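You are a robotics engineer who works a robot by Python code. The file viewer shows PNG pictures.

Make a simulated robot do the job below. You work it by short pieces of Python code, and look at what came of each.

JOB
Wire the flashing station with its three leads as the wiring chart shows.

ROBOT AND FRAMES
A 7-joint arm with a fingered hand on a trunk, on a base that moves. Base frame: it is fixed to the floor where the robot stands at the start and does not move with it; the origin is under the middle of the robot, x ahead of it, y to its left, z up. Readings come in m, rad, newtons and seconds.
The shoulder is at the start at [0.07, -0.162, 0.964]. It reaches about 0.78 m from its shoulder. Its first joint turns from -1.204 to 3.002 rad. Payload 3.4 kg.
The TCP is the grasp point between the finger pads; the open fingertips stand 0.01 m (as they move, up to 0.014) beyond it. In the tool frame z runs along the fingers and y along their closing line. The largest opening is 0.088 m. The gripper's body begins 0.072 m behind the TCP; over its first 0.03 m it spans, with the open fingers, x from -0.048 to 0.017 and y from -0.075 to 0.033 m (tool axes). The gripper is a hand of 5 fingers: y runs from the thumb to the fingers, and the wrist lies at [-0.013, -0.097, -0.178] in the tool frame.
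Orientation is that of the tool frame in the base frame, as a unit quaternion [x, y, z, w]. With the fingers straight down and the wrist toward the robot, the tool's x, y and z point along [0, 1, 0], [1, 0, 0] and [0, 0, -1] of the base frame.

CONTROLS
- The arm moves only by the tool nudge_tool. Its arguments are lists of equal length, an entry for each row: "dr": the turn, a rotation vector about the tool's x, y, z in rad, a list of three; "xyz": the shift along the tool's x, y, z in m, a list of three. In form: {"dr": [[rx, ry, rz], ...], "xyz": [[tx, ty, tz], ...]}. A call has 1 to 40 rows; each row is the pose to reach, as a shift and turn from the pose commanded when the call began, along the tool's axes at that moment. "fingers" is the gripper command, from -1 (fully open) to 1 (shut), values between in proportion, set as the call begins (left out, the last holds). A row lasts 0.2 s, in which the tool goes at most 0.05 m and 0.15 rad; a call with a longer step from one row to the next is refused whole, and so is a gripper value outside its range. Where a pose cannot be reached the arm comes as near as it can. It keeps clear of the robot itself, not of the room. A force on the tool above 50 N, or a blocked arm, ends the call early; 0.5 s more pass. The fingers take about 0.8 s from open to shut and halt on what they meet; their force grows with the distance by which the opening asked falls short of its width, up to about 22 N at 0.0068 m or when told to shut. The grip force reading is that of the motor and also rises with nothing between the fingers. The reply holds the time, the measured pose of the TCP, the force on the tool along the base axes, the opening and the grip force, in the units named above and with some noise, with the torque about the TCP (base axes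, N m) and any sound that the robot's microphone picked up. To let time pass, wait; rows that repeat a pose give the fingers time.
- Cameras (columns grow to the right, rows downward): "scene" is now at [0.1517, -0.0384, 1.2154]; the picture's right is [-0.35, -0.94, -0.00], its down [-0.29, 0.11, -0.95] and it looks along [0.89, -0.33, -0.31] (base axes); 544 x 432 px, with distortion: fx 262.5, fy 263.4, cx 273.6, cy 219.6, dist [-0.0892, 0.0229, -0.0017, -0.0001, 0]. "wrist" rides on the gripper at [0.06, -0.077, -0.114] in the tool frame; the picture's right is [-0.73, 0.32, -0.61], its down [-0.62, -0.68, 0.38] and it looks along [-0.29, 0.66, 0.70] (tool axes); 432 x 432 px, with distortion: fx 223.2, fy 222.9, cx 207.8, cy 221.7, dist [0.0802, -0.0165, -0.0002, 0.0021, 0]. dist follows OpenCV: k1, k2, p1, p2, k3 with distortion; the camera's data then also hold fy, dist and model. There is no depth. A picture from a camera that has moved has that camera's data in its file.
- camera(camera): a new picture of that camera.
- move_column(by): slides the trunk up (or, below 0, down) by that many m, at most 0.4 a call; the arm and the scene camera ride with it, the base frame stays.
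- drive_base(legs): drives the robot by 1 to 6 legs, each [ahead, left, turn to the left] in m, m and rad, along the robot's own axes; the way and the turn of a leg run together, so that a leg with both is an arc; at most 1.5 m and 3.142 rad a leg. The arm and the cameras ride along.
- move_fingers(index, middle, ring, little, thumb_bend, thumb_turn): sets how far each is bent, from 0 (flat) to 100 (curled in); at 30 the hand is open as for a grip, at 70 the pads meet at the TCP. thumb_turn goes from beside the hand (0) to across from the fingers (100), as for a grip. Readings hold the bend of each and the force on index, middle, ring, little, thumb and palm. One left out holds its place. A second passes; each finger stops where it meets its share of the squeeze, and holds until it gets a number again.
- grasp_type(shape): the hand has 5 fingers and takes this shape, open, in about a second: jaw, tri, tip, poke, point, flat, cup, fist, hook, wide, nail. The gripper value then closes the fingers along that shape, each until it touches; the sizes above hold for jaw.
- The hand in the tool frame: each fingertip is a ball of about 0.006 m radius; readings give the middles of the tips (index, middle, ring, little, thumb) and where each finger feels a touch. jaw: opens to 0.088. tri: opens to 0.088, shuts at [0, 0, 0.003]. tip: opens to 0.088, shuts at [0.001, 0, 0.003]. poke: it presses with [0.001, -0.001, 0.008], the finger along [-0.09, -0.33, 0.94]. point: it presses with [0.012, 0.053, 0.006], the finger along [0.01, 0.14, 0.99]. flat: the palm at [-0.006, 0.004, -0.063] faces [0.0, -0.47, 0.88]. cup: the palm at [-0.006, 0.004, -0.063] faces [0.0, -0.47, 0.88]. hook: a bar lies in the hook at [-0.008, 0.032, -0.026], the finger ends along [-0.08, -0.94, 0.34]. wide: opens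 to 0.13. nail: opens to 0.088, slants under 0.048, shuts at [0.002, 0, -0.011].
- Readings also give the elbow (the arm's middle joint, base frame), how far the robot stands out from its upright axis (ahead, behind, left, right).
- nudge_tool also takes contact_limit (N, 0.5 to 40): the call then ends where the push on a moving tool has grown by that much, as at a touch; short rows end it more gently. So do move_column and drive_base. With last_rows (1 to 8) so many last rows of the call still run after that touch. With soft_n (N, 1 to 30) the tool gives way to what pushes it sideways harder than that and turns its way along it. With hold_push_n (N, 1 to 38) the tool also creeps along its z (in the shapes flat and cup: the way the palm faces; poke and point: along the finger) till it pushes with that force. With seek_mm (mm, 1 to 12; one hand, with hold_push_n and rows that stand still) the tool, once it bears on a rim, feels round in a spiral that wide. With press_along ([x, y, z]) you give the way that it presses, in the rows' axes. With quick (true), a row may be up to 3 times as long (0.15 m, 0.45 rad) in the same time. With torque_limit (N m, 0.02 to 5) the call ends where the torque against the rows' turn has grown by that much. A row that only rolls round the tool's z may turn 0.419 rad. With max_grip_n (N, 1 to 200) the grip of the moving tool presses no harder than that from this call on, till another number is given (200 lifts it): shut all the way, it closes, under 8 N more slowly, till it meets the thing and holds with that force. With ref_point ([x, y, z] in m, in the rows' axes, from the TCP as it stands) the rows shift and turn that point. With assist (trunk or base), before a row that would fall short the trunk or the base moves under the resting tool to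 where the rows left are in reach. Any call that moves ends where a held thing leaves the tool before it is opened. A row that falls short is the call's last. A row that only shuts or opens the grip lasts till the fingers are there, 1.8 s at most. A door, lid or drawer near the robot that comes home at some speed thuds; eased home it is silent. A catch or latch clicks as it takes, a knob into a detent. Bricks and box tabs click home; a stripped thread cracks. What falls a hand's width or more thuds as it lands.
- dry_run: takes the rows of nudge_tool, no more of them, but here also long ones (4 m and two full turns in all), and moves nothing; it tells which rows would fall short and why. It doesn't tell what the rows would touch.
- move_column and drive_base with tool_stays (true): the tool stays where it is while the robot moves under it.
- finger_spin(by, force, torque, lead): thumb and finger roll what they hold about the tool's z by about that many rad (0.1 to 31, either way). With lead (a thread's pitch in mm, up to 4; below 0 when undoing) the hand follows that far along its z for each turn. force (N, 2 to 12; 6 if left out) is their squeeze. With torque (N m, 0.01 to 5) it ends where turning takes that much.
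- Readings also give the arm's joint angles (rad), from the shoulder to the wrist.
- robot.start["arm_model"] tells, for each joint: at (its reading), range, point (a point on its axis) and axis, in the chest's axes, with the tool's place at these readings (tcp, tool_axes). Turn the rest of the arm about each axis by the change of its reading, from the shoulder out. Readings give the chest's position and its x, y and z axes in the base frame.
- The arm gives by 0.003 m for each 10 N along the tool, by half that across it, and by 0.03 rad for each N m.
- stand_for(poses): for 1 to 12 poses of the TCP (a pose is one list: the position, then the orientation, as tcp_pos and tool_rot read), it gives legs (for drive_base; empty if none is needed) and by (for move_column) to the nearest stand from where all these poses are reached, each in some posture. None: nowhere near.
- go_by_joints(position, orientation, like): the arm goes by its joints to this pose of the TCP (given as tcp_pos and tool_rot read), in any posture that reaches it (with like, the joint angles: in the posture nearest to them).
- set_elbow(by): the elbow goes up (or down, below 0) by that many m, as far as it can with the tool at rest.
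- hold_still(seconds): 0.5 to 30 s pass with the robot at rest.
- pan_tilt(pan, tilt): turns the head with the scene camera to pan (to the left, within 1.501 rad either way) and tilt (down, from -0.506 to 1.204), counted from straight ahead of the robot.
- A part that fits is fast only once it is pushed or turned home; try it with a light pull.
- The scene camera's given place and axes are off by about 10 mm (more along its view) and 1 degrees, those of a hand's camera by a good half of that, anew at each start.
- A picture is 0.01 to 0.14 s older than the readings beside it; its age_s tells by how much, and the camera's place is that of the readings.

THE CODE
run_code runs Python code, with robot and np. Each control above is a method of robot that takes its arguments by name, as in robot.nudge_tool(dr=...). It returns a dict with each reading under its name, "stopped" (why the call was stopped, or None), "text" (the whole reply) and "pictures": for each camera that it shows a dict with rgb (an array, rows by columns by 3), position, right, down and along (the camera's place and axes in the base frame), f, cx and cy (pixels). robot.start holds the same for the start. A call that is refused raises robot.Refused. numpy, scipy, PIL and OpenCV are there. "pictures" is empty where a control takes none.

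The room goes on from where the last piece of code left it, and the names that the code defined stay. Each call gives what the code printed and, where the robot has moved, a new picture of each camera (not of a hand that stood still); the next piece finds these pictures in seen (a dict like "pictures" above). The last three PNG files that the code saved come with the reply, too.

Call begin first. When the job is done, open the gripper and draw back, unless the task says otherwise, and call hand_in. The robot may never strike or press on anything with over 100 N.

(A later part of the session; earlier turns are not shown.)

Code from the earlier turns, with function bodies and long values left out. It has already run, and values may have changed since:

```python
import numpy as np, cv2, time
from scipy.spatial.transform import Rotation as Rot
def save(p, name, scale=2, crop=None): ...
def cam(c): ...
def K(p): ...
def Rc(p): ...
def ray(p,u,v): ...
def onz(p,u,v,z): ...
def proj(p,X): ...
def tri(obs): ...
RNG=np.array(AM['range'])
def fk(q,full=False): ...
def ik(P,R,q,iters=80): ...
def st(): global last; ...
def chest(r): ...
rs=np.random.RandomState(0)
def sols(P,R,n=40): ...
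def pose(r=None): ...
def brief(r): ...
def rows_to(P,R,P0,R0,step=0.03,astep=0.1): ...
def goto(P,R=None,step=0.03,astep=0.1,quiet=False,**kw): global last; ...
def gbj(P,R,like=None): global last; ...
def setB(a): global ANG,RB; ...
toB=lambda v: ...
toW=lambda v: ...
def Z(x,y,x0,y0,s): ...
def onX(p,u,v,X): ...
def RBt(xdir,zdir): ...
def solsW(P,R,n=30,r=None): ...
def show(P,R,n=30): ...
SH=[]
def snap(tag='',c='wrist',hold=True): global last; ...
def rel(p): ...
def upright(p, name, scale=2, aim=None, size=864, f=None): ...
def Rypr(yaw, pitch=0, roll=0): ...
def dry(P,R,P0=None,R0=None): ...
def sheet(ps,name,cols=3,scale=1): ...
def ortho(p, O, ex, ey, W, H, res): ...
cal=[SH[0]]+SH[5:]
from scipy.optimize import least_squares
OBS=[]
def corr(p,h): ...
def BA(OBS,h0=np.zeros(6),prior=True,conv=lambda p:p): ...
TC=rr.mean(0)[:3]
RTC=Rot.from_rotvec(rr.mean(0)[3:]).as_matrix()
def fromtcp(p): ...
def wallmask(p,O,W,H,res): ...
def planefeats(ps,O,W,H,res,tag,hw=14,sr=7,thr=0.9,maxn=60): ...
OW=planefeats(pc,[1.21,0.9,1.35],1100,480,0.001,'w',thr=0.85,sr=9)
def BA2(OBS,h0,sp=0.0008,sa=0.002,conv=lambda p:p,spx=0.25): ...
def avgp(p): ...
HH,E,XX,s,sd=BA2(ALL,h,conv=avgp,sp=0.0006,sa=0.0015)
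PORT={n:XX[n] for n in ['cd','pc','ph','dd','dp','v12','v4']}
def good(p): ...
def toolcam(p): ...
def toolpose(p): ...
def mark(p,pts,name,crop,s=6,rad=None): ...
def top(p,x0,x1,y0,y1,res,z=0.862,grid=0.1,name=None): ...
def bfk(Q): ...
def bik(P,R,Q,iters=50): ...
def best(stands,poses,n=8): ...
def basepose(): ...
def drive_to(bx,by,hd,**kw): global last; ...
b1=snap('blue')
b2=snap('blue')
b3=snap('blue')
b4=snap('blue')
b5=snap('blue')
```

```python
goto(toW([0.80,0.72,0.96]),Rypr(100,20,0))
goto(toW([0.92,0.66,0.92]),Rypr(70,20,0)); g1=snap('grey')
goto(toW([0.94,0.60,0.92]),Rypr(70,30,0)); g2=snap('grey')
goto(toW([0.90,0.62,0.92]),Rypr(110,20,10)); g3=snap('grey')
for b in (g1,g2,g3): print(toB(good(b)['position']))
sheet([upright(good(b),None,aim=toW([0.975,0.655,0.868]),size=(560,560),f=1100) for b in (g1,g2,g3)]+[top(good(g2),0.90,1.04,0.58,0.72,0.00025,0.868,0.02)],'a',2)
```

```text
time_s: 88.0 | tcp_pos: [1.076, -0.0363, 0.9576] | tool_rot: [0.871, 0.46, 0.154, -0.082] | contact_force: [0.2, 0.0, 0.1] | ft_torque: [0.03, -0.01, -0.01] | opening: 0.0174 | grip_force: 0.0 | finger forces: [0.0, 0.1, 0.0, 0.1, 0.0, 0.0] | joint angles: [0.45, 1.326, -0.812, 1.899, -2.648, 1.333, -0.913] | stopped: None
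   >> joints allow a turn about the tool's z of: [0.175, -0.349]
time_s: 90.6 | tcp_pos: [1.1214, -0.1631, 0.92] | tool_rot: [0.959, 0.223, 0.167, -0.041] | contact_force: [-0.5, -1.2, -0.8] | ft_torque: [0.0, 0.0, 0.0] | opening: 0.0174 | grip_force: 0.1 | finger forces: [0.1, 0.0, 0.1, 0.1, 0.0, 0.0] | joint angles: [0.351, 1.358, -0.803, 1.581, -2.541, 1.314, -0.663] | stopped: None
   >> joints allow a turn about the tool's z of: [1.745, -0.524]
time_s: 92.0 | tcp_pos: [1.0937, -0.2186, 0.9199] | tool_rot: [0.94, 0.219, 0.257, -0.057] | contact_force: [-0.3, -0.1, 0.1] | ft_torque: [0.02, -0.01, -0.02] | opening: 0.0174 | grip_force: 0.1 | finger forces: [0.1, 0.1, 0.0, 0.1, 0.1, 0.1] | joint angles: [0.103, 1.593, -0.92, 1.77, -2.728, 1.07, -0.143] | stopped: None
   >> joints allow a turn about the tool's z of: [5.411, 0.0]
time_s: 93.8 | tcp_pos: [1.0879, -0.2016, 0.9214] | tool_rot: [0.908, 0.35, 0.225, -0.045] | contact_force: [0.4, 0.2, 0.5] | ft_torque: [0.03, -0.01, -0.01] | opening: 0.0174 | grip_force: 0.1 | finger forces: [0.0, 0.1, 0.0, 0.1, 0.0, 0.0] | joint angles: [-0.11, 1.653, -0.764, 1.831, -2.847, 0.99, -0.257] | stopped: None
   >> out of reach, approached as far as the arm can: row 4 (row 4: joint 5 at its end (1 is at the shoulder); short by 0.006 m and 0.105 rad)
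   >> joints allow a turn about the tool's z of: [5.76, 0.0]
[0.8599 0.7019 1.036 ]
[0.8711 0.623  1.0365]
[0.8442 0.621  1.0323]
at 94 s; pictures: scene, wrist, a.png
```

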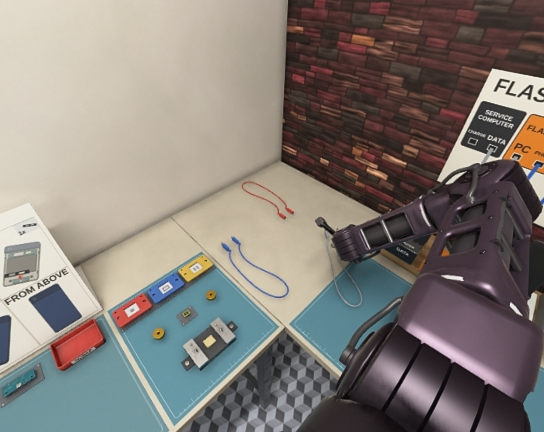

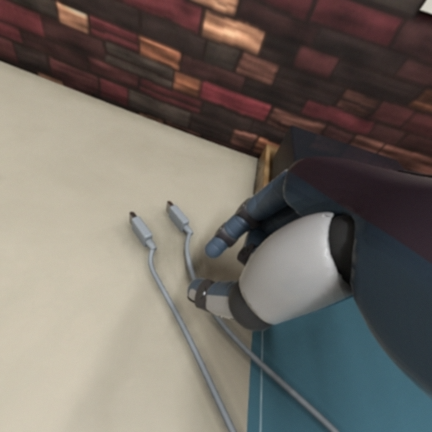

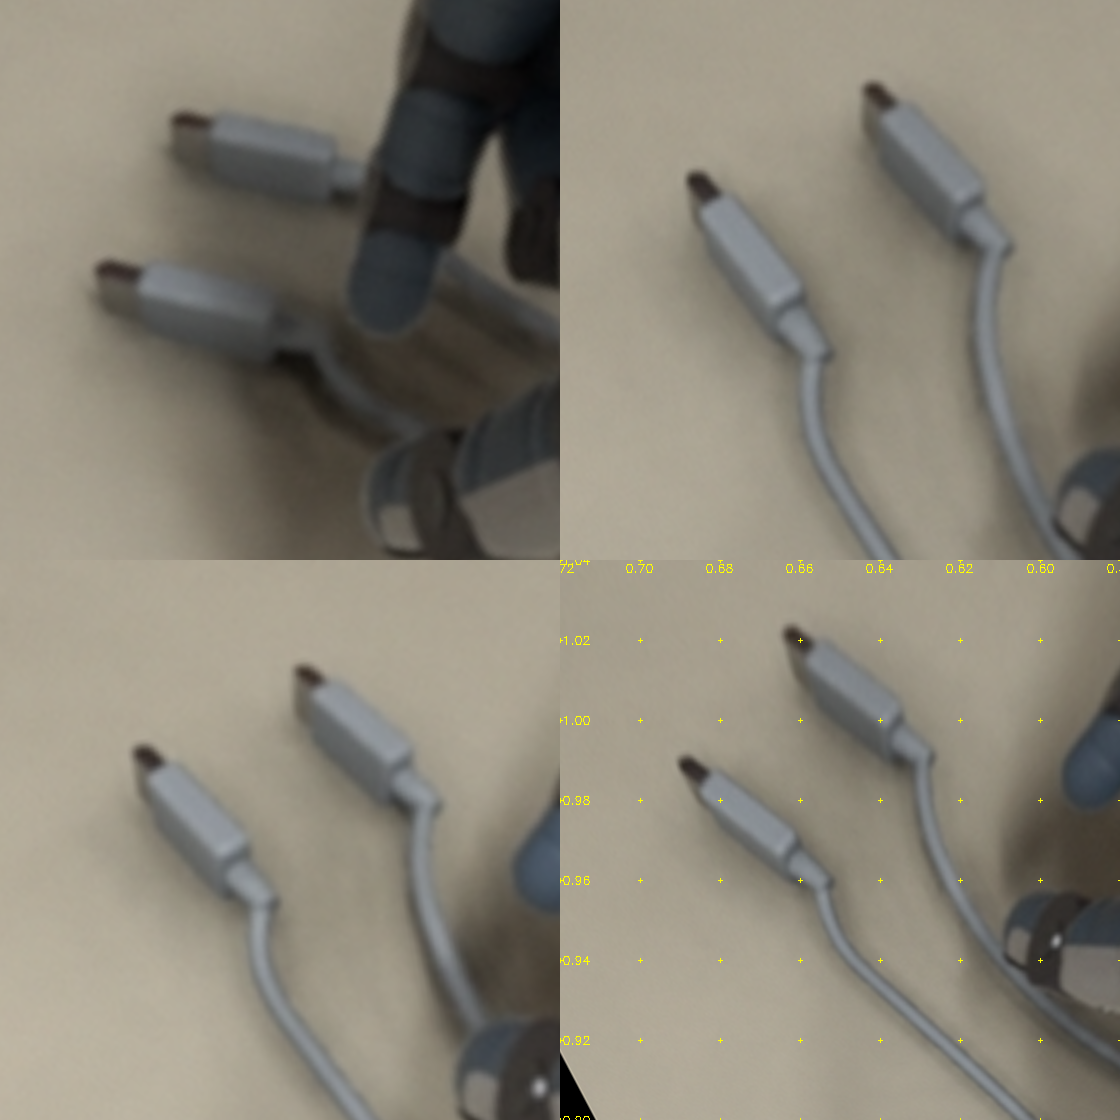

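```python
import itertools
from scipy.ndimage import gaussian_filter
def rbox(x0,x1,w,h,r=0.0008):
    pts=[]
    for a in np.linspace(0,np.pi/2,3):
        for sy,sz in itertools.product((1,-1),(1,-1)):
            y=sy*(w/2-r+r*np.cos(a)); z=sz*(h/2-r+r*np.sin(a))
            pts+= [[x0+r*.6,y,z],[x1-r*.6,y,z]]
    for sy,sz in itertools.product((1,-1),(1,-1)): pts+=[[x0,sy*(w/2-r),sz*(h/2-r)],[x1,sy*(w/2-r),sz*(h/2-r)]]
    return np.array(pts)
def cyl(x0,x1,r0,r1):
    a=np.linspace(0,2*np.pi,12,endpoint=False)
    return np.r_[np.c_[np.full(12,x0),r0*np.cos(a),r0*np.sin(a)],np.c_[np.full(12,x1),r1*np.cos(a),r1*np.sin(a)]]
def sdf(uv,G):
    hull=cv2.convexHull(uv.astype(np.float32),returnPoints=False)[:,0]; Hh=uv[hull]
    e=np.roll(Hh,-1,0)-Hh; L=np.linalg.norm(e,axis=1); k=L>1e-6
    n=np.c_[e[:,1],-e[:,0]][k]/L[k,None]; Hh=Hh[k]
    if ((Hh.mean(0)-Hh)*n).sum(1).mean()>0: n=-n
    return (G@n.T-(Hh*n).sum(1)).max(1)
from scipy.special import erf
def sil(p,parts,G,sg=0.9):
    d=np.min([sdf(proj(p,X),G) for X in parts],0); return 0.5*(1-erf(d/sg/np.sqrt(2)))
def blueness(p):
    im=np.asarray(p['rgb']).astype(float); return np.clip(((im[...,2]-im[...,0])+22)/125,0,1)
def fitblue(c0,views):
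    data=[]
    for b in views:
        g_=good(b); u,v=proj(g_,toW(c0)); yy,xx=np.mgrid[int(v)-30:int(v)+30,int(u)-30:int(u)+30]
        G=np.c_[xx.ravel(),yy.ravel()].astype(float)
        k=sdf(proj(g_,toW(np.array(c0)+rbox(-0.018,0.017,0.014,0.022)@Rot.from_euler('z',90,degrees=True).as_matrix().T)),G)<0
        data.append((g_,G[k],blueness(b)[yy,xx].ravel()[k]))
    def res(x):
        R=Rot.from_euler('z',x[3]*100).as_matrix(); L,w,hh=x[4:7]
        parts=[toW(x[:3]+P@R.T) for P in (rbox(-L/2,L/2,w,hh),cyl(-L/2-0.01,-L/2,0.0025,0.0035))]
        out=[sil(g_,parts,G+x[7+2*i:9+2*i]*1000)-t for i,(g_,G,t) in enumerate(data)]
        return np.concatenate(out+[x[7:]*1000/0.7*0.5])
    s=least_squares(res,np.r_[c0,np.pi/200,0.027,0.008,0.015,np.zeros(2*len(views))],x_scale=0.001,diff_step=None,loss='soft_l1',f_scale=0.2)
    return s.x
xa=fitblue([0.709,0.855,0.868],[b1,b2,b3,b4,b5]); print(xa)
xc=fitblue([0.748,0.858,0.868],[b1,b2,b3,b4]); print(xc)
```

```text
[ 0.7071  0.8536  0.8711  0.0158  0.0252  0.0077  0.0126  0.0002 -0.0009  0.      0.0005  0.0001  0.0012 -0.0014 -0.0008 -0.0003 -0.0002]
[ 0.7472  0.857   0.8685  0.0157  0.0251  0.0072  0.0108  0.0002 -0.001  -0.      0.0001  0.      0.0002 -0.0008 -0.0009]
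at 94 s; pictures: none, as the robot has not moved
```

```python
def Rpl(yaw,roll,th,pit=0):
    return RB@Rot.from_euler('ZYX',[yaw,-pit,roll],degrees=True).as_matrix()@RB.T@Rypr(0,th)
print(toB(Rpl(0,90,30).T))
def best(stands,poses,n=16):
    Ps=[];Rs=[]
    for (bx,by,hd,cz) in stands:
        cR=RB@Rot.from_euler('z',hd,degrees=True).as_matrix(); cp=toW([bx,by,cz])
        for P,R in poses:
            Ps.append(cR.T@(toW(P)-cp)); Rs.append(cR.T@R)
    Ps=np.repeat(Ps,n,0);Rs=np.repeat(Rs,n,0)
    Q=np.array([1.0,0.8,-1.2,1.5,-2.0,0.6,-1.0])+rs.randn(len(Ps),7)*np.array([.5,.4,.6,.2,.7,.6,1.0]); Q=np.clip(Q,RNG[:,0],RNG[:,1])
    Q,m,pts=bik(Ps,Rs,Q,70)
    m=m.reshape(len(stands),len(poses),n); Q=Q.reshape(len(stands),len(poses),n,7)
    k=m.argmax(2)
    return m.max(2),np.take_along_axis(Q,k[:,:,None,None],2)[:,:,0]
th=30
poses=[([0.97,0.67,0.872],Rpl(47,0,th)),([1.0,0.645,0.872],Rpl(47,0,th))]+[([1.005,y,0.907],Rpl(0,90,th)) for y in (0.453,0.365,0.30,0.22)]
stands=[(0.36,by,hd,cz) for by in (0.27,0.1,-0.05) for hd in (30,60,90) for cz in (1.1,1.2,1.3)]
M,QQ=best(stands,poses)
for s_,m,q in zip(stands,M,QQ): print(s_,np.round(m,2),np.round(q[2],2),np.round(q[5],2))
```

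```text
[[ 0.866 -0.5    0.   ]
 [ 0.    -0.    -1.   ]
 [ 0.5    0.866 -0.   ]]
(0.36, 0.27, 30, 1.1) [-1.   -1.    0.84  0.81  0.79  0.84] [ 1.33  0.91 -1.55  1.6  -2.02  0.51  0.37] [ 0.46  1.43 -0.67  1.67 -1.19  0.55 -0.66]
(0.36, 0.27, 30, 1.2) [-1.   -1.    0.75  0.99  0.97  1.03] [ 0.94  0.79 -1.25  1.42 -2.11  0.44  0.17] [ 0.58  1.31 -1.04  1.49 -0.86  0.37 -1.11]
(0.36, 0.27, 30, 1.3) [-1.   -1.    0.72  0.84  0.86  0.8 ] [ 1.05  0.63 -1.77  1.07 -2.09  0.01  0.37] [ 0.65  1.1  -1.32  1.15 -0.16  0.38 -1.85]
(0.36, 0.27, 60, 1.1) [0.12 0.15 0.65 0.64 0.54 0.48] [-0.48  1.17  0.5   1.86 -2.02  0.73  0.13] [ 0.32  2.09 -1.57  1.69 -2.08 -0.71  0.64]
(0.36, 0.27, 60, 1.2) [0.21 0.25 0.83 0.82 0.79 0.7 ] [-0.04  1.49 -0.6   1.68  0.07 -0.16 -1.7 ] [ 0.53  1.81 -1.83  1.51 -2.   -0.71  0.46]
(0.36, 0.27, 60, 1.3) [-1.   -1.    1.02  0.99  0.85  0.55] [ 0.26  1.25 -1.    1.37 -1.13 -0.13 -0.61] [-0.6   1.44 -0.72  1.17 -2.01 -0.76  0.45]
(0.36, 0.27, 90, 1.1) [0.36 0.43 0.42 0.39 0.23 0.11] [ 0.19  2.15 -1.75  1.82 -1.41 -0.79  0.39] [ 1.05  2.45 -2.46  1.37 -2.35 -0.93  0.85]
(0.36, 0.27, 90, 1.2) [0.15 0.32 0.57 0.38 0.31 0.22] [ 0.48  1.87 -2.    1.64 -1.32 -0.8   0.22] [-0.94  0.33  1.57  1.17 -1.32  1.18 -1.32]
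(0.36, 0.27, 90, 1.3) [0.37 0.61 0.56 0.52 0.44 0.31] [-0.6   0.44  1.04  1.32 -1.69  0.68 -0.94] [-0.84  0.45  1.33  0.72 -1.09  1.1  -1.72]
(0.36, 0.1, 30, 1.1) [-1.   -1.    0.73  0.79  0.82  0.83] [ 1.49  0.35 -1.79  1.08 -1.92  0.43  0.49] [ 1.19  1.08 -1.38  1.69 -1.89  0.52  0.16]
(0.36, 0.1, 30, 1.2) [-1.   -1.    0.47  0.68  0.73  0.92] [ 1.26  0.25 -1.74  0.82 -1.88  0.27  0.29] [ 0.85  0.95 -1.18  1.51 -1.94  0.4  -0.01]
(0.36, 0.1, 30, 1.3) [-1.   -1.   -1.    0.44  0.67  0.82] [ 0.98 -0.09 -0.96  0.11 -1.27  0.33 -1.19] [ 0.7   0.77 -1.14  1.17 -1.55  0.25 -0.58]
(0.36, 0.1, 60, 1.1) [-1.   -1.    0.59  0.67  0.66  0.63] [ 1.    1.17 -1.12  1.57 -2.27  0.65  0.62] [ 0.64  1.87 -1.26  1.88  0.29 -0.02 -1.77]
(0.36, 0.1, 60, 1.2) [-1.   -1.    0.61  0.91  0.84  0.81] [ 1.34  1.06 -1.96  1.38  0.27 -0.29 -1.65] [ 0.27  1.66 -1.15  1.7  -1.32 -0.24 -0.22]
(0.36, 0.1, 60, 1.3) [-1.   -1.    0.67  0.91  1.01  1.04] [ 1.06  0.86 -1.88  1.02 -0.57 -0.19 -0.8 ] [ 0.04  1.35 -0.93  1.39 -1.71 -0.26  0.  ]
(0.36, 0.1, 90, 1.1) [-1.   -1.    0.63  0.43  0.42  0.41] [ 0.68  1.94 -1.42  1.71 -0.02 -0.19 -1.16] [ 0.33  2.16 -2.01  1.76 -1.56 -0.91  0.46]
(0.36, 0.1, 90, 1.2) [-1.   -1.    0.86  0.74  0.62  0.41] [ 0.55  1.7  -1.53  1.53 -0.77 -0.34 -0.38] [-0.74  0.37  1.36  1.58 -1.73  0.97 -0.79]
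(0.36, 0.1, 90, 1.3) [-1.   -1.    0.85  0.76  0.51  0.31] [ 0.54  1.41 -1.71  1.2  -1.05 -0.47 -0.02] [-0.5   1.46 -1.35  1.26 -1.23 -1.1   0.36]
(0.36, -0.05, 30, 1.1) [-1.   -1.   -1.    0.31  0.75  0.77] [ 1.33 -0.24 -1.61  0.14 -1.32  0.5  -0.32] [ 1.34  0.65 -1.53  1.4  -2.09  0.56  0.45]
(0.36, -0.05, 30, 1.2) [-1.   -1.   -1.   -1.    0.49  0.68] [ 1.26 -0.12 -1.91  0.41 -1.45  0.26  0.08] [ 1.1   0.55 -1.43  1.2  -2.18  0.42  0.33]
(0.36, -0.05, 30, 1.3) [-1.   -1.   -1.   -1.   -1.    0.42] [ 0.99 -0.22 -1.51  0.15 -1.3   0.25 -0.57] [ 1.15  0.33 -2.03  0.77 -2.08 -0.06  0.63]
(0.36, -0.05, 60, 1.1) [-1.   -1.    0.57  0.73  0.74  0.66] [ 1.35  0.67 -1.5   0.92 -2.06  0.54  0.49] [ 0.23  1.26 -0.28  1.76 -2.2   0.71  0.41]
(0.36, -0.05, 60, 1.2) [-1.   -1.    0.22  0.81  0.84  0.92] [ 1.21  0.5  -1.6   0.57 -1.78  0.28  0.25] [ 1.06  1.31 -1.64  1.58  0.25 -0.27 -1.79]
(0.36, -0.05, 60, 1.3) [-1.   -1.   -1.    0.35  0.68  0.9 ] [ 0.98  0.35 -1.28  0.32 -1.44  0.17 -0.39] [ 0.78  1.1  -1.52  1.25 -0.61 -0.19 -0.99]
(0.36, -0.05, 90, 1.1) [-1.   -1.    0.71  0.76  0.63  0.47] [ 1.1   1.5  -1.41  1.3  -2.15  0.44  0.78] [ 0.57  2.1  -1.6   1.8  -1.16 -0.31  0.02]
(0.36, -0.05, 90, 1.2) [-1.   -1.    0.74  0.99  0.79  0.72] [ 0.82  1.33 -1.37  1.09  0.65 -0.22 -1.99] [-0.09  1.83 -1.33  1.63 -1.1  -0.69  0.14]
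(0.36, -0.05, 90, 1.3) [-1.   -1.    0.22  0.69  0.85  0.74] [ 0.74  1.01 -1.5   0.57 -2.05 -0.07  0.8 ] [ 0.06  1.5  -1.45  1.31 -1.16 -0.67  0.12]
at 94 s; pictures: none, as the robot has not moved
```

```python
def brief(r):
    if 'tcp_pos' in r:
        print(f"t {r['time_s']} B {toB(r['tcp_pos'])} F {np.round(toB(r.get('mean force') or r['contact_force']),1)} open {r['opening']} ff {r['finger forces']} q {np.round(r['joint angles'],2)} elbow {np.round(toB(r['elbow']),2)} stopped {r['stopped']}")
    known=('time_s','tcp_pos','tool_rot','contact_force','ft_torque','opening','grip_force','shape','bend','finger forces','fingertips','joint angles','elbow','trunk travel','robot x','stands out','chest','head pan','mean force','joints allow')
    for l in r['text'].split('\n'):
        if not l.startswith(known): print('   >>',l)
goto(toW([0.92,0.62,0.96]),Rpl(47,0,30))
print(dry(toW([0.90,0.453,0.98]),Rpl(0,90,30)))
```

```text
t 97.1 B [0.9209 0.6187 0.9586] F [-0.4 -0.1  0.5] open 0.0174 ff [0.0, 0.0, 0.0, 0.1, 0.0, 0.1] q [-0.93  1.97  0.04  1.77 -2.18  1.21  0.18] elbow [0.8  0.46 1.31] stopped None
every row is in reach
fingertips at the last pose, as now bent (base frame): [[0.965, -0.297, 0.967], [0.923, -0.302, 0.984], [0.912, -0.29, 0.987], [0.904, -0.282, 0.988], [0.964, -0.297, 0.996]]
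at 97 s; pictures: scene, wrist
```

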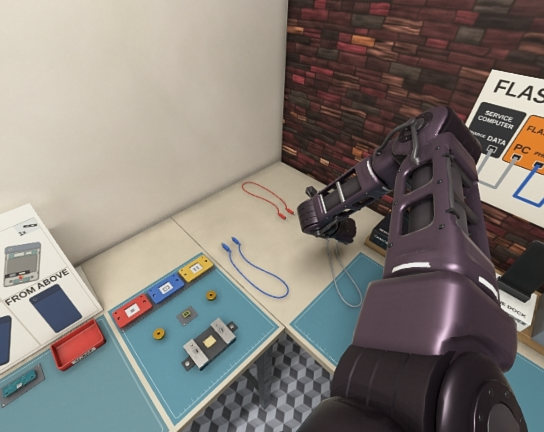

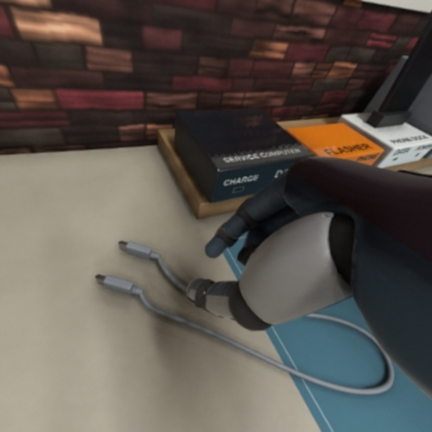

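```python
g4=snap('grey')
goto(toW([0.90,0.453,0.98]),Rpl(0,90,30)); r1=snap('roll')
last=robot.pan_tilt(pan=-1.1,tilt=0.85)
```

```text
t 101.8 B [0.9007 0.4543 0.9804] F [ 0.1 -0.1 -0.2] open 0.0174 ff [0.0, 0.1, 0.0, 0.0, 0.0, 0.0] q [ 1.73  2.57 -2.31  2.09 -2.83  0.25  0.89] elbow [0.71 0.1  1.21] stopped None
at 104 s; pictures: scene, wrist
```

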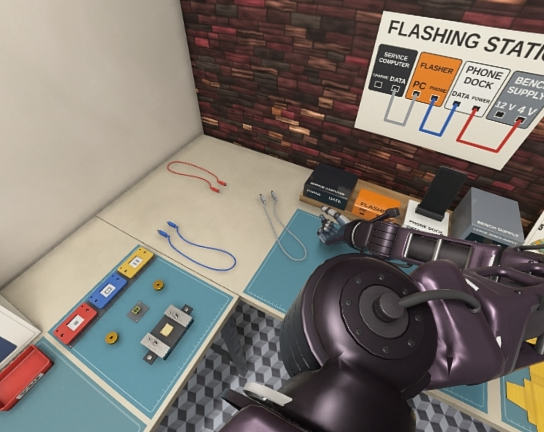

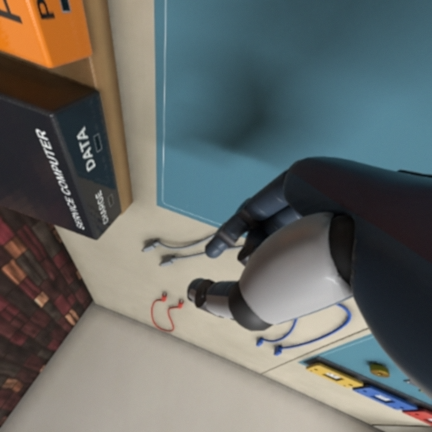

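```python
drive_to(0.362,0.269,72,tool_stays=True)
def like_for(P,R,n=32):
    b=basepose(); M,Q=best([(b[0],b[1],b[2],last['chest position'][2])],[(P,R)],n); return M[0,0],Q[0,0]
for P,R in [([0.97,0.67,0.872],Rpl(47,0,30)),([1.0,0.645,0.872],Rpl(47,0,30)),([0.92,0.453,0.96],Rpl(0,90,30)),([1.0,0.453,0.907],Rpl(0,90,30)),([1.0,0.365,0.907],Rpl(0,90,30))]:
    print(like_for(P,R))
```

```text
t 106.6 B [0.8988 0.4554 0.9812] F [-0.9 -0.6  0. ] open 0.0174 ff [0.0, 0.0, 0.0, 0.0, 0.0, 0.1] q [ 2.    2.19 -2.52  2.15 -2.87  0.46  0.92] elbow [0.74 0.07 1.18] stopped None
base [ 0.358  0.268 71.793] [0.355, 0.261, 0.261, 0.505] [0.4468, -0.0589, 1.2657]
(np.float64(0.293152326495846), array([ 1.2753,  0.6611, -2.0929,  0.861 , -2.19  ,  1.1206, -0.2777]))
(np.float64(0.34324520913455503), array([ 1.2508,  0.7375, -2.0521,  0.8561, -2.2254,  1.0705, -0.3239]))
(np.float64(0.5058600272297857), array([-0.2196,  1.7763, -0.9839,  2.0074, -0.8574, -0.7212, -0.5011]))
(np.float64(0.9633194096422577), array([ 0.1975,  1.5494, -1.2842,  1.5278, -1.2433, -0.4504, -0.1672]))
(np.float64(0.7208706048575968), array([ 0.4891,  1.6275, -1.8436,  1.5031, -1.4773, -0.6928,  0.1205]))
at 107 s; pictures: scene, wrist
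```

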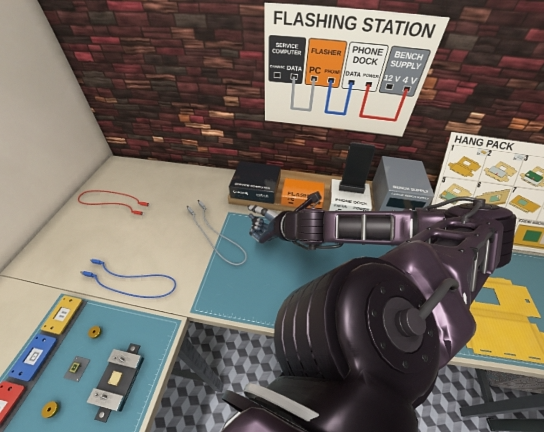

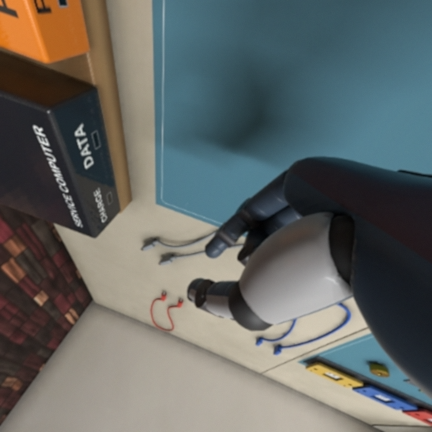

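```python
gbj(toW([0.92,0.38,0.98]),Rpl(0,90,30),like=[0.4,1.7,-1.5,1.9,-1.3,-0.6,0.0])
goto(toW([0.93,0.38,0.93]),Rpl(0,90,30))
goto(toW([0.93,0.38,0.885]),Rpl(0,90,30),step=0.003,contact_limit=3)
r2=snap('roll'); s2=snap('roll','scene',False)
goto(toW([0.93,0.38,0.915]),Rpl(0,90,30))
save(s2,'a',5,(220,150,400,270))
```

```text
t 109.7 B [0.9187 0.3793 0.9808] F [ 0.8 -0.4 -0.7] open 0.0174 ff [0.0, 0.0, 0.1, 0.0, 0.0, 0.0] q [ 0.31  1.89 -1.66  2.06 -1.16 -0.76 -0.31] elbow [0.82 0.17 1.33] stopped None
t 110.6 B [0.9308 0.3811 0.9281] F [ 0.   0.  -0.5] open 0.0174 ff [0.0, 0.1, 0.0, 0.0, 0.1, 0.0] q [ 0.3   1.73 -1.68  1.89 -1.18 -0.79 -0.29] elbow [0.82 0.18 1.29] stopped None
t 113.9 B [0.9302 0.3795 0.8941] F [-0.6 -0.3  0.4] open 0.0174 ff [0.0, 0.0, 0.0, 0.1, 0.0, 0.1] q [ 0.28  1.62 -1.7   1.78 -1.18 -0.83 -0.27] elbow [0.83 0.19 1.25] stopped stopped in row 14: the force on the tool changed by as much as was asked; the commanded pose now lies on the row's line, as far along as the tool got
   >> stopped in row 14: the force on the tool changed by as much as was asked; the commanded pose now lies on the row's line, as far along as the tool got
t 115.1 B [0.9306 0.3802 0.9155] F [-0.5 -0.6  0.1] open 0.0174 ff [0.0, 0.1, 0.0, 0.0, 0.0, 0.0] q [ 0.28  1.69 -1.68  1.85 -1.17 -0.8  -0.28] elbow [0.83 0.19 1.27] stopped None
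at 115 s; pictures: scene, wrist, a.png
```

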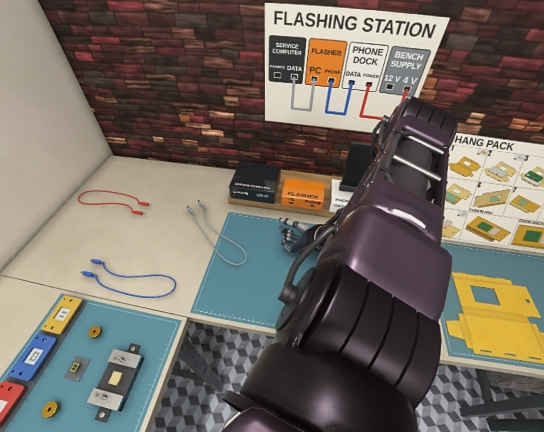

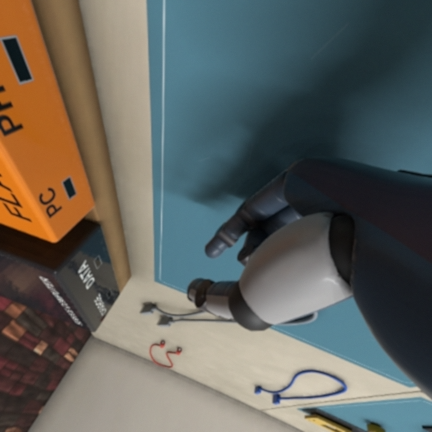

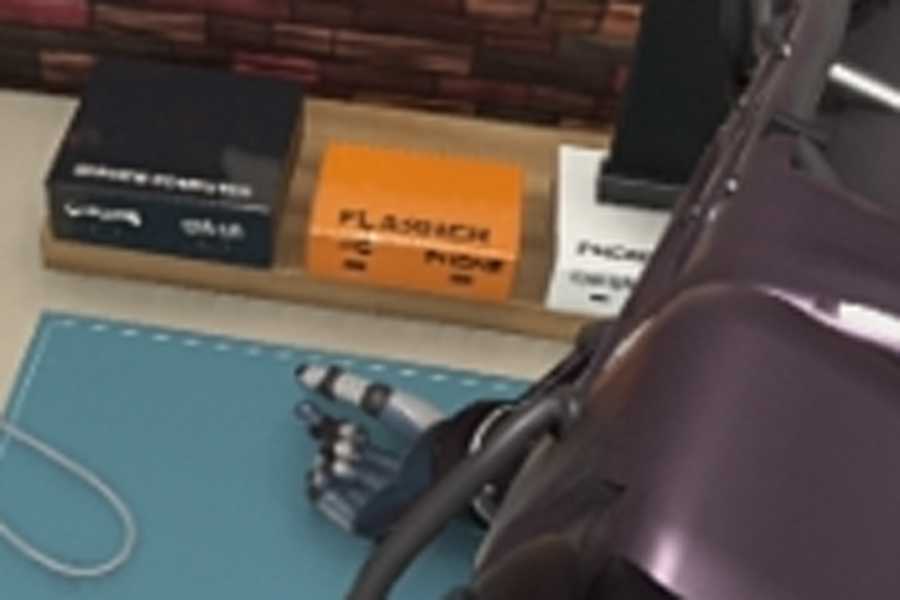

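```python
goto(toW([0.93,0.47,0.925]),Rpl(0,90,30)); r3=snap('roll')
def face(p,y,X=1.0267,res=0.00015,W=400,H=240,z=0.9075):
    im=ortho(good(p),[X,y+W/2*res,z+H/2*res],[0,-1,0],[0,0,-1],W,H,res).copy()
    cv2.drawMarker(im,(W//2,H//2),(255,255,0),cv2.MARKER_CROSS,14,1); return im
PB={n:toB(v) for n,v in PORT.items()}
sheet([face(r1,PB['cd'][1]),face(r3,PB['cd'][1]),face(SH[7],PB['cd'][1]),face(r2,PB['pc'][1]),face(r2,PB['ph'][1]),face(SH[7],PB['pc'][1]),face(SH[7],PB['ph'][1]),face(SH[6],PB['dd'][1]),face(SH[6],PB['dp'][1])],'a',3)
```

```text
t 116.5 B [0.9298 0.4713 0.9248] F [ 0.4  0.2 -0.2] open 0.0174 ff [0.0, 0.0, 0.0, 0.0, 0.0, 0.1] q [ 0.39  1.62 -1.48  1.89 -0.8  -0.62 -0.67] elbow [0.83 0.2  1.25] stopped None
at 117 s; pictures: scene, wrist, a.png
```

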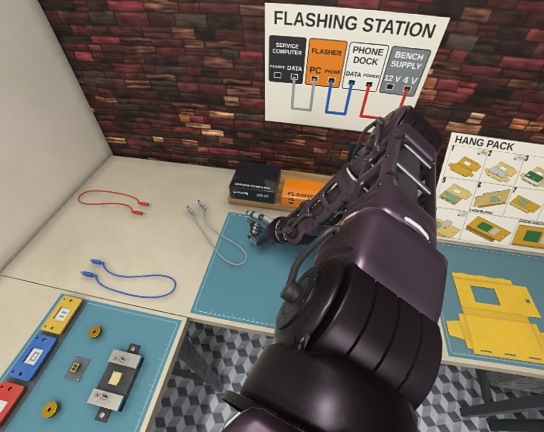

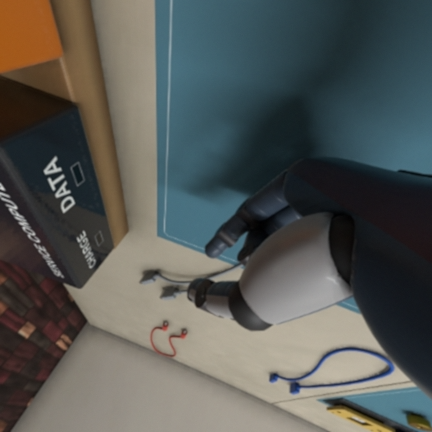

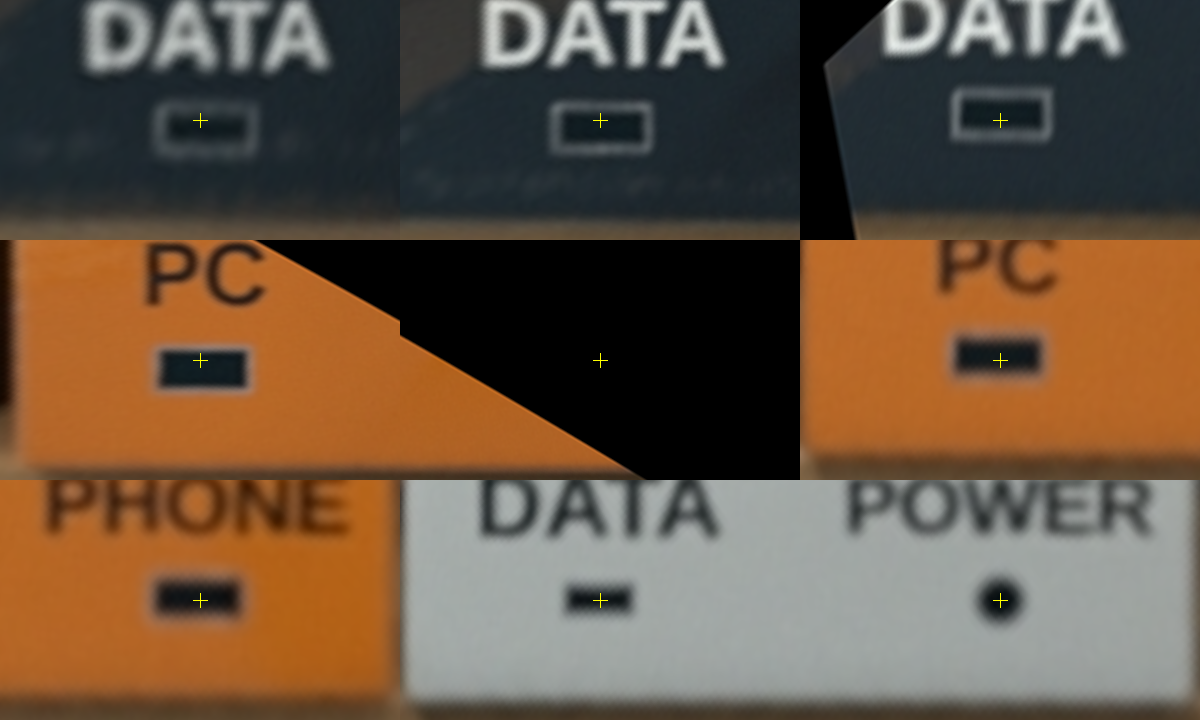

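```python
def fo(p,n,x,y,X=1.0267,res=0.00015,z=0.9075):
    return (p['i'],n,proj(good(p),toW([X,PB[n][1]-(x-200)*res,z-(y-120)*res])))
NEW=[fo(r1,'cd',205,129),fo(r3,'cd',201,128),fo(r2,'pc',203,129)]
pc=[good(p) for p in cal+[r1,r2,r3,g4]]
OF=planefeats(pc,[1.0267,0.58,0.96],1200,160,0.0005,'f',maxn=20); print(len(OF))
ALL=OBS+NEW+OW+OF
HH,E,XX,s,sd=BA2(ALL,HH,conv=avgp,sp=0.0006,sa=0.0015)
print(HH,sd[:6]); print(np.array(list(E.values()))*1000)
PORT={n:XX[n] for n in ['cd','pc','ph','dd','dp','v12','v4']}; PB={n:toB(v) for n,v in PORT.items()}; print(PB)
TCc=TC+RTC@HH[:3]; RTCc=RTC@Rot.from_rotvec(HH[3:]).as_matrix(); print(TCc)
```

```text
304
[-0.003   0.0013  0.0118  0.0018  0.0111  0.0057] [0.0005 0.0004 0.0006 0.0012 0.0013 0.0013]
[[-0.3444 -0.2566  0.0066 -0.7732  0.6443  0.3496]
 [ 0.1775 -0.1766  0.4332  0.4585 -0.1629 -0.1365]
 [ 0.288  -0.4143 -0.4269  0.6881  1.0688  0.2058]
 [-0.3852  0.1254 -0.3793 -0.8616  0.3672  0.0353]
 [ 0.4684  0.2157  0.0705  1.0983 -0.6916  0.5474]
 [-0.0599  0.3767 -0.4792 -0.2882  0.0104  0.7961]
 [ 0.161  -0.1392  0.2251  0.5528 -0.0025 -0.7493]
 [ 0.3306  0.3097 -0.2702 -0.69   -0.0613  0.0041]
 [-0.4243 -0.7123 -0.0004 -0.4839 -0.2483 -0.6507]
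 [-0.1757  0.6414  0.4246 -0.174  -0.1778 -0.733 ]
 [ 0.2212  0.2249  0.2558  1.1141 -0.7871 -0.7653]
 [-0.0124 -0.1619 -0.1025  0.4165 -0.0805 -0.5034]
 [-0.0929 -0.0301  0.1852 -1.0247  0.2461  1.0433]
 [-0.1532 -0.033   0.0224 -0.0188  0.0257 -0.1414]]
{'cd': array([1.0266, 0.4525, 0.9069]), 'pc': array([1.0269, 0.3657, 0.9067]), 'ph': array([1.0267, 0.3018, 0.9067]), 'dd': array([1.0268, 0.2197, 0.9065]), 'dp': array([1.0268, 0.1596, 0.9064]), 'v12': array([1.0268, 0.0753, 0.9063]), 'v4': array([1.0267, 0.0151, 0.9063])}
[ 0.0561 -0.0712 -0.1024]
at 117 s; pictures: none, as the robot has not moved
```

```python
goto(toW([0.90,0.50,0.98]),Rpl(0,90,30))
print(dry(toW([0.95,0.65,0.95]),Rpl(47,0,30)))
goto(toW([0.95,0.65,0.95]),Rpl(47,0,30)); g5=snap('grey')
goto(toW([0.965,0.665,0.905]),Rpl(47,0,30)); g6=snap('grey')
sheet([top(good(b),0.93,1.04,0.61,0.72,0.00025,0.876,0.01) for b in (g1,g2,g3,g4,g5,g6)],'a',3)
```

```text
t 118.0 B [0.9025 0.4991 0.9802] F [ 1.  -1.3  0. ] open 0.0174 ff [0.0, 0.1, 0.0, 0.0, 0.1, 0.0] q [ 0.42  1.71 -1.36  2.12 -0.46 -0.65 -0.99] elbow [0.83 0.19 1.28] stopped None
would fall short: row 11, 12 (row 11: joint 3, 7 at its end (1 is at the shoulder); short by 0.004 m and 0.035 rad; another posture of the arm reaches the last pose; with assist the robot looks for a place from which the rows are in reach)
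fingertips at the last pose, as now bent (base frame): [[1.136, -0.203, 0.948], [1.108, -0.187, 0.98], [1.092, -0.185, 0.979], [1.081, -0.185, 0.979], [1.134, -0.174, 0.949]]
t 122.4 B [0.9415 0.6365 0.9524] F [-0.2  0.2  0.4] open 0.0174 ff [0.1, 0.1, 0.0, 0.2, 0.0, 0.0] q [ 1.64  0.87 -2.41  1.45  0.97 -1.16 -3.02] elbow [0.81 0.42 1.29] stopped None
   >> out of reach, approached as far as the arm can: row 17 (row 17: joint 3, 7 at its end (1 is at the shoulder); short by 0.008 m and 0.087 rad)
t 123.6 B [0.9467 0.6429 0.9412] F [0.4 0.1 0.6] open 0.0174 ff [0.0, 0.0, 0.0, 0.0, 0.1, 0.0] q [ 1.63  0.79 -2.5   1.37  1.02 -1.1  -3.03] elbow [0.8  0.44 1.28] stopped None
   >> out of reach, approached as far as the arm can: row 1 (row 1: joint 3, 7 at its end (1 is at the shoulder); short by 0.006 m and 0.017 rad)
at 124 s; pictures: scene, wrist, a.png
```

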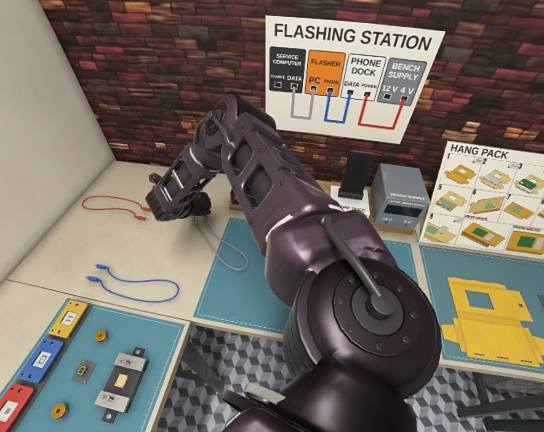

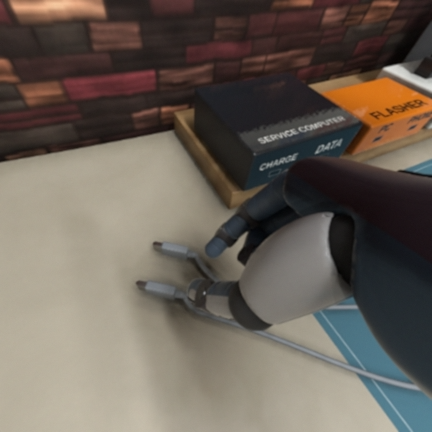

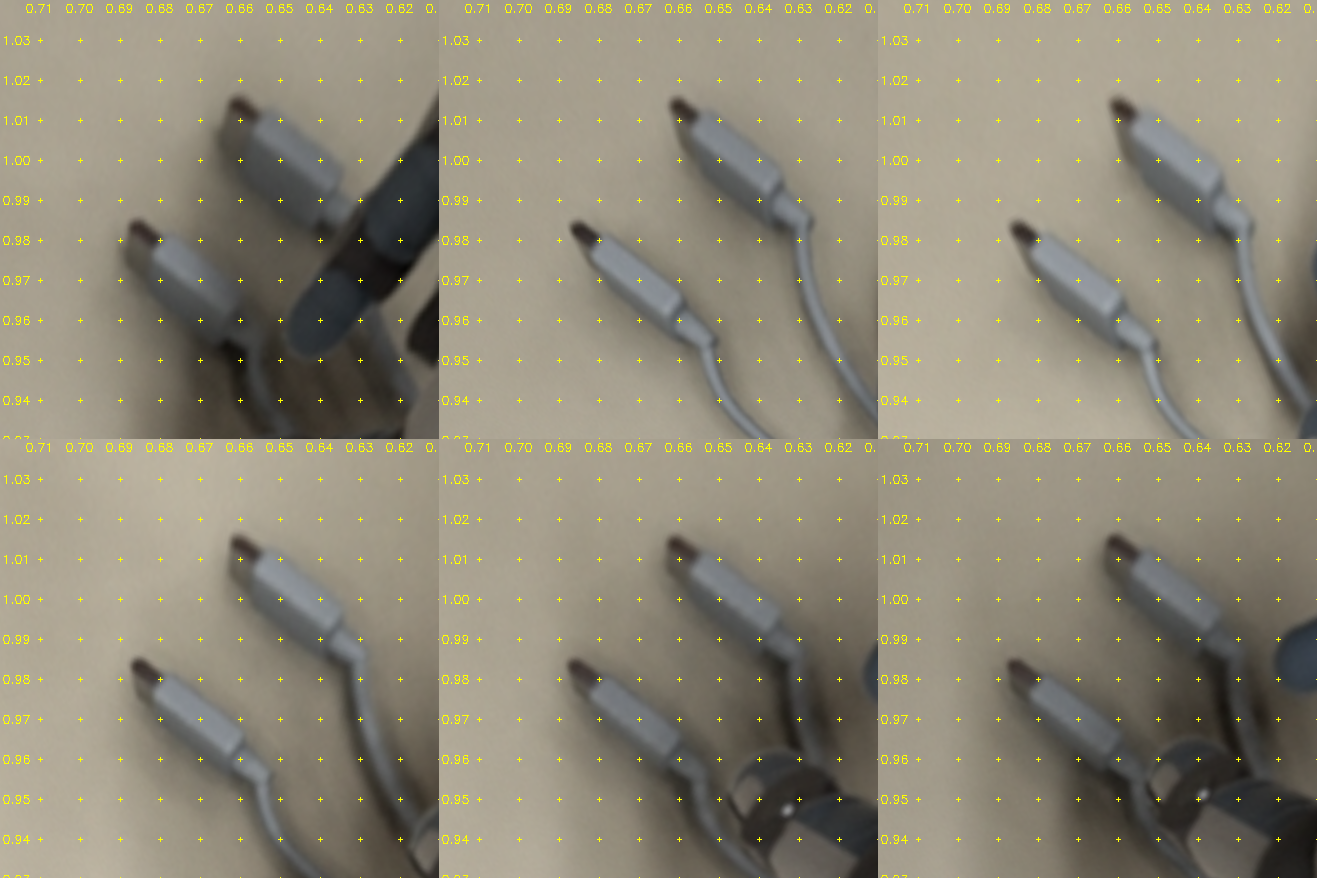

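```python
def grip(f,n=3,**kw):
    global last
    last=robot.nudge_tool(dr=[[0,0,0]]*n,xyz=[[0,0,0]]*n,fingers=float(f),**kw); brief(last); return last
def go(P,R=None,**kw):
    # checked move, bench coordinates
    if R is None: R=pose()[1]
    t=dry(toW(P),R)
    if not t.startswith('every'): print(t); raise RuntimeError('not in reach')
    return goto(toW(P),R,**kw)
go([0.90,0.60,0.99],pose()[1]) if dry(toW([0.90,0.60,0.99]),pose()[1]).startswith('every') else print('skip')
gbj(toW([0.95,0.65,0.97]),Rpl(49,0,30),like=[1.2,0.8,-1.95,1.25,-2.15,1.15,-0.3])
FT=np.array([0.0005,0,0.0035])
Rg=Rpl(49,0,30); G=np.array([0.9676,0.6675,0.8705]); Pg=G-toB(Rg@FT)
print(dry(toW(Pg),Rg))
grip(0.48)
go(Pg+[0,0,0.022],Rg); g7=snap('grey')
print(last['fingertips'])
top(good(g7),0.93,1.04,0.61,0.72,0.000125,0.876,0.01,'a');
```

```text
t 125.1 B [0.9008 0.6001 0.9887] F [ 1.1  0.1 -0.5] open 0.0174 ff [0.0, 0.0, 0.1, 0.0, 0.0, 0.0] q [ 1.78  0.96 -2.48  1.79  0.9  -1.35 -2.91] elbow [0.82 0.39 1.32] stopped None
t 129.2 B [0.95   0.6512 0.9691] F [0.  0.6 0.3] open 0.0174 ff [0.0, 0.0, 0.0, 0.0, 0.0, 0.1] q [ 1.75  0.84 -2.41  1.44 -2.12  1.28 -0.13] elbow [0.81 0.43 1.28] stopped None
every row is in reach
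fingertips at the last pose, as now bent (base frame): [[1.16, -0.206, 0.872], [1.131, -0.191, 0.904], [1.115, -0.19, 0.903], [1.104, -0.19, 0.904], [1.157, -0.177, 0.872]]
t 130.2 B [0.9495 0.6494 0.969 ] F [-0.2  0.1  0. ] open 0.0227 ff [0.0, 0.1, 0.0, 0.0, 0.0, 0.0] q [ 1.75  0.84 -2.42  1.44 -2.12  1.28 -0.13] elbow [0.81 0.43 1.28] stopped None
t 131.3 B [0.9675 0.6679 0.8969] F [-0.1  0.1  0.3] open 0.0227 ff [0.0, 0.0, 0.0, 0.1, 0.0, 0.1] q [ 1.47  0.74 -2.29  1.12 -2.15  1.14 -0.19] elbow [0.79 0.46 1.21] stopped None
[[0.0001, 0.0174, 0.004], [-0.0069, -0.003, -0.0386], [-0.0209, -0.0054, -0.0456], [-0.0322, -0.0071, -0.0518], [0.0001, -0.0179, 0.0022]]
at 132 s; pictures: scene, wrist, a.png
```

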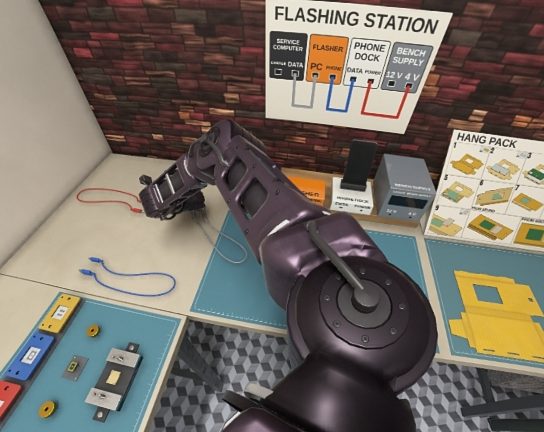

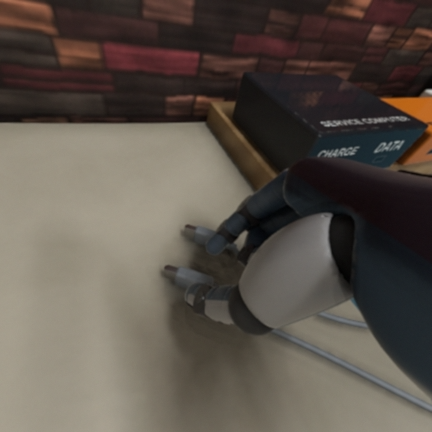

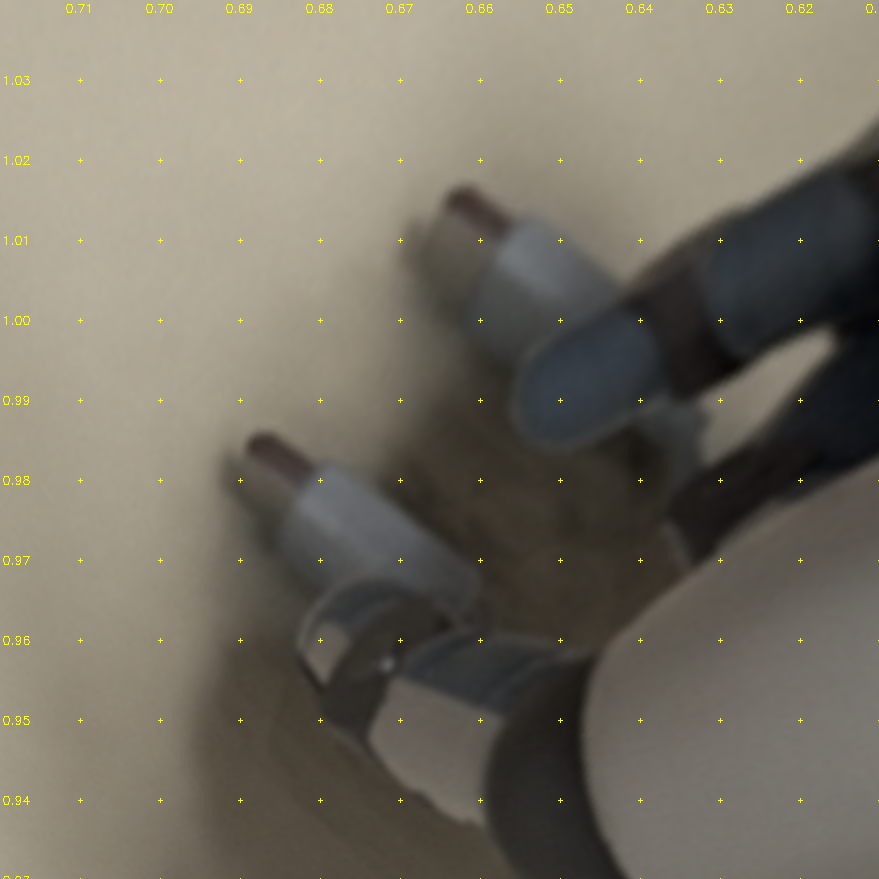

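```python
CMD=[*pose(),1]
def _upd(P,R,ok):
    Pm,Rm=pose()
    if ok:
        n=CMD[2]; k=1/(n+1)
        CMD[0]=np.array(P)+k*(Pm-P); CMD[1]=R@Rot.from_rotvec(k*Rot.from_matrix(R.T@Rm).as_rotvec()).as_matrix(); CMD[2]=min(n+1,4)
    else: CMD[:]=[Pm,Rm,1]
def goto(P,R=None,step=0.03,astep=0.1,quiet=False,extra=0,**kw):
    global last
    P0,R0=CMD[0],CMD[1]
    if np.linalg.norm(P0-pose()[0])>0.006: P0,R0=pose(); CMD[:]=[P0,R0,1]
    if R is None: R=R0
    dr,xyz=rows_to(P,R,P0,R0,step,astep)
    dr+=[dr[-1]]*extra; xyz+=[xyz[-1]]*extra
    assert len(dr)<=40,len(dr)
    last=robot.nudge_tool(dr=dr,xyz=xyz,**kw)
    ok=last['stopped'] is None and 'out of reach' not in last['text'] and 'hold_push_n' not in kw and 'soft_n' not in kw
    _upd(np.array(P),R,ok)
    if not quiet: brief(last)
    return last
_gbj=gbj
def gbj(P,R,like=None):
    r=_gbj(P,R,like); CMD[:]=[np.array(P),R,1]; _upd(np.array(P),R,True); return r
go(Pg+[0.0005,0.0007,0.008],Rg,step=0.01)
go(Pg+[0.0005,0.0007,-0.005],Rg,step=0.0015,contact_limit=2.5)
g8=snap('grey'); brief(last); print(toB(toolpose(g8)[0]),toB(toolpose(g8)[0]+Rg@FT))
save(g8,'a',6,(130,200,280,340))
```

```text
t 132.7 B [0.9654 0.6652 0.8801] F [-0.4 -1.1 -0.3] open 0.0227 ff [0.0, 0.0, 0.0, 0.1, 0.0, 0.0] q [ 1.39  0.74 -2.19  1.08 -2.21  1.16 -0.19] elbow [0.79 0.45 1.2 ] stopped None
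t 135.2 B [0.9658 0.6636 0.8708] F [ 0.4 -0.4  1.8] open 0.022 ff [0.0, 0.0, 0.0, 0.1, 0.9, 0.0] q [ 1.36  0.72 -2.19  1.03 -2.21  1.14 -0.19] elbow [0.79 0.46 1.19] stopped stopped in row 9: the force on the tool changed by as much as was asked; the commanded pose now lies on the row's line, as far along as the tool got
   >> touch: [-, -, -, -, [-0.0054, -0.0195, 0.0101]]
   >> stopped in row 9: the force on the tool changed by as much as was asked; the commanded pose now lies on the row's line, as far along as the tool got
t 135.8 B [0.9658 0.6636 0.8709] F [-0.5 -0.8  1.4] open 0.0217 ff [0.1, 0.0, 0.0, 0.1, 1.1, 0.0] q [ 1.36  0.72 -2.19  1.03 -2.21  1.14 -0.19] elbow [0.79 0.46 1.19] stopped None
   >> touch: [-, -, -, -, [-0.0046, -0.0197, 0.0099]]
[0.9664 0.6641 0.8711] [0.9679 0.6657 0.8683]
at 136 s; pictures: scene, wrist, a.png
```

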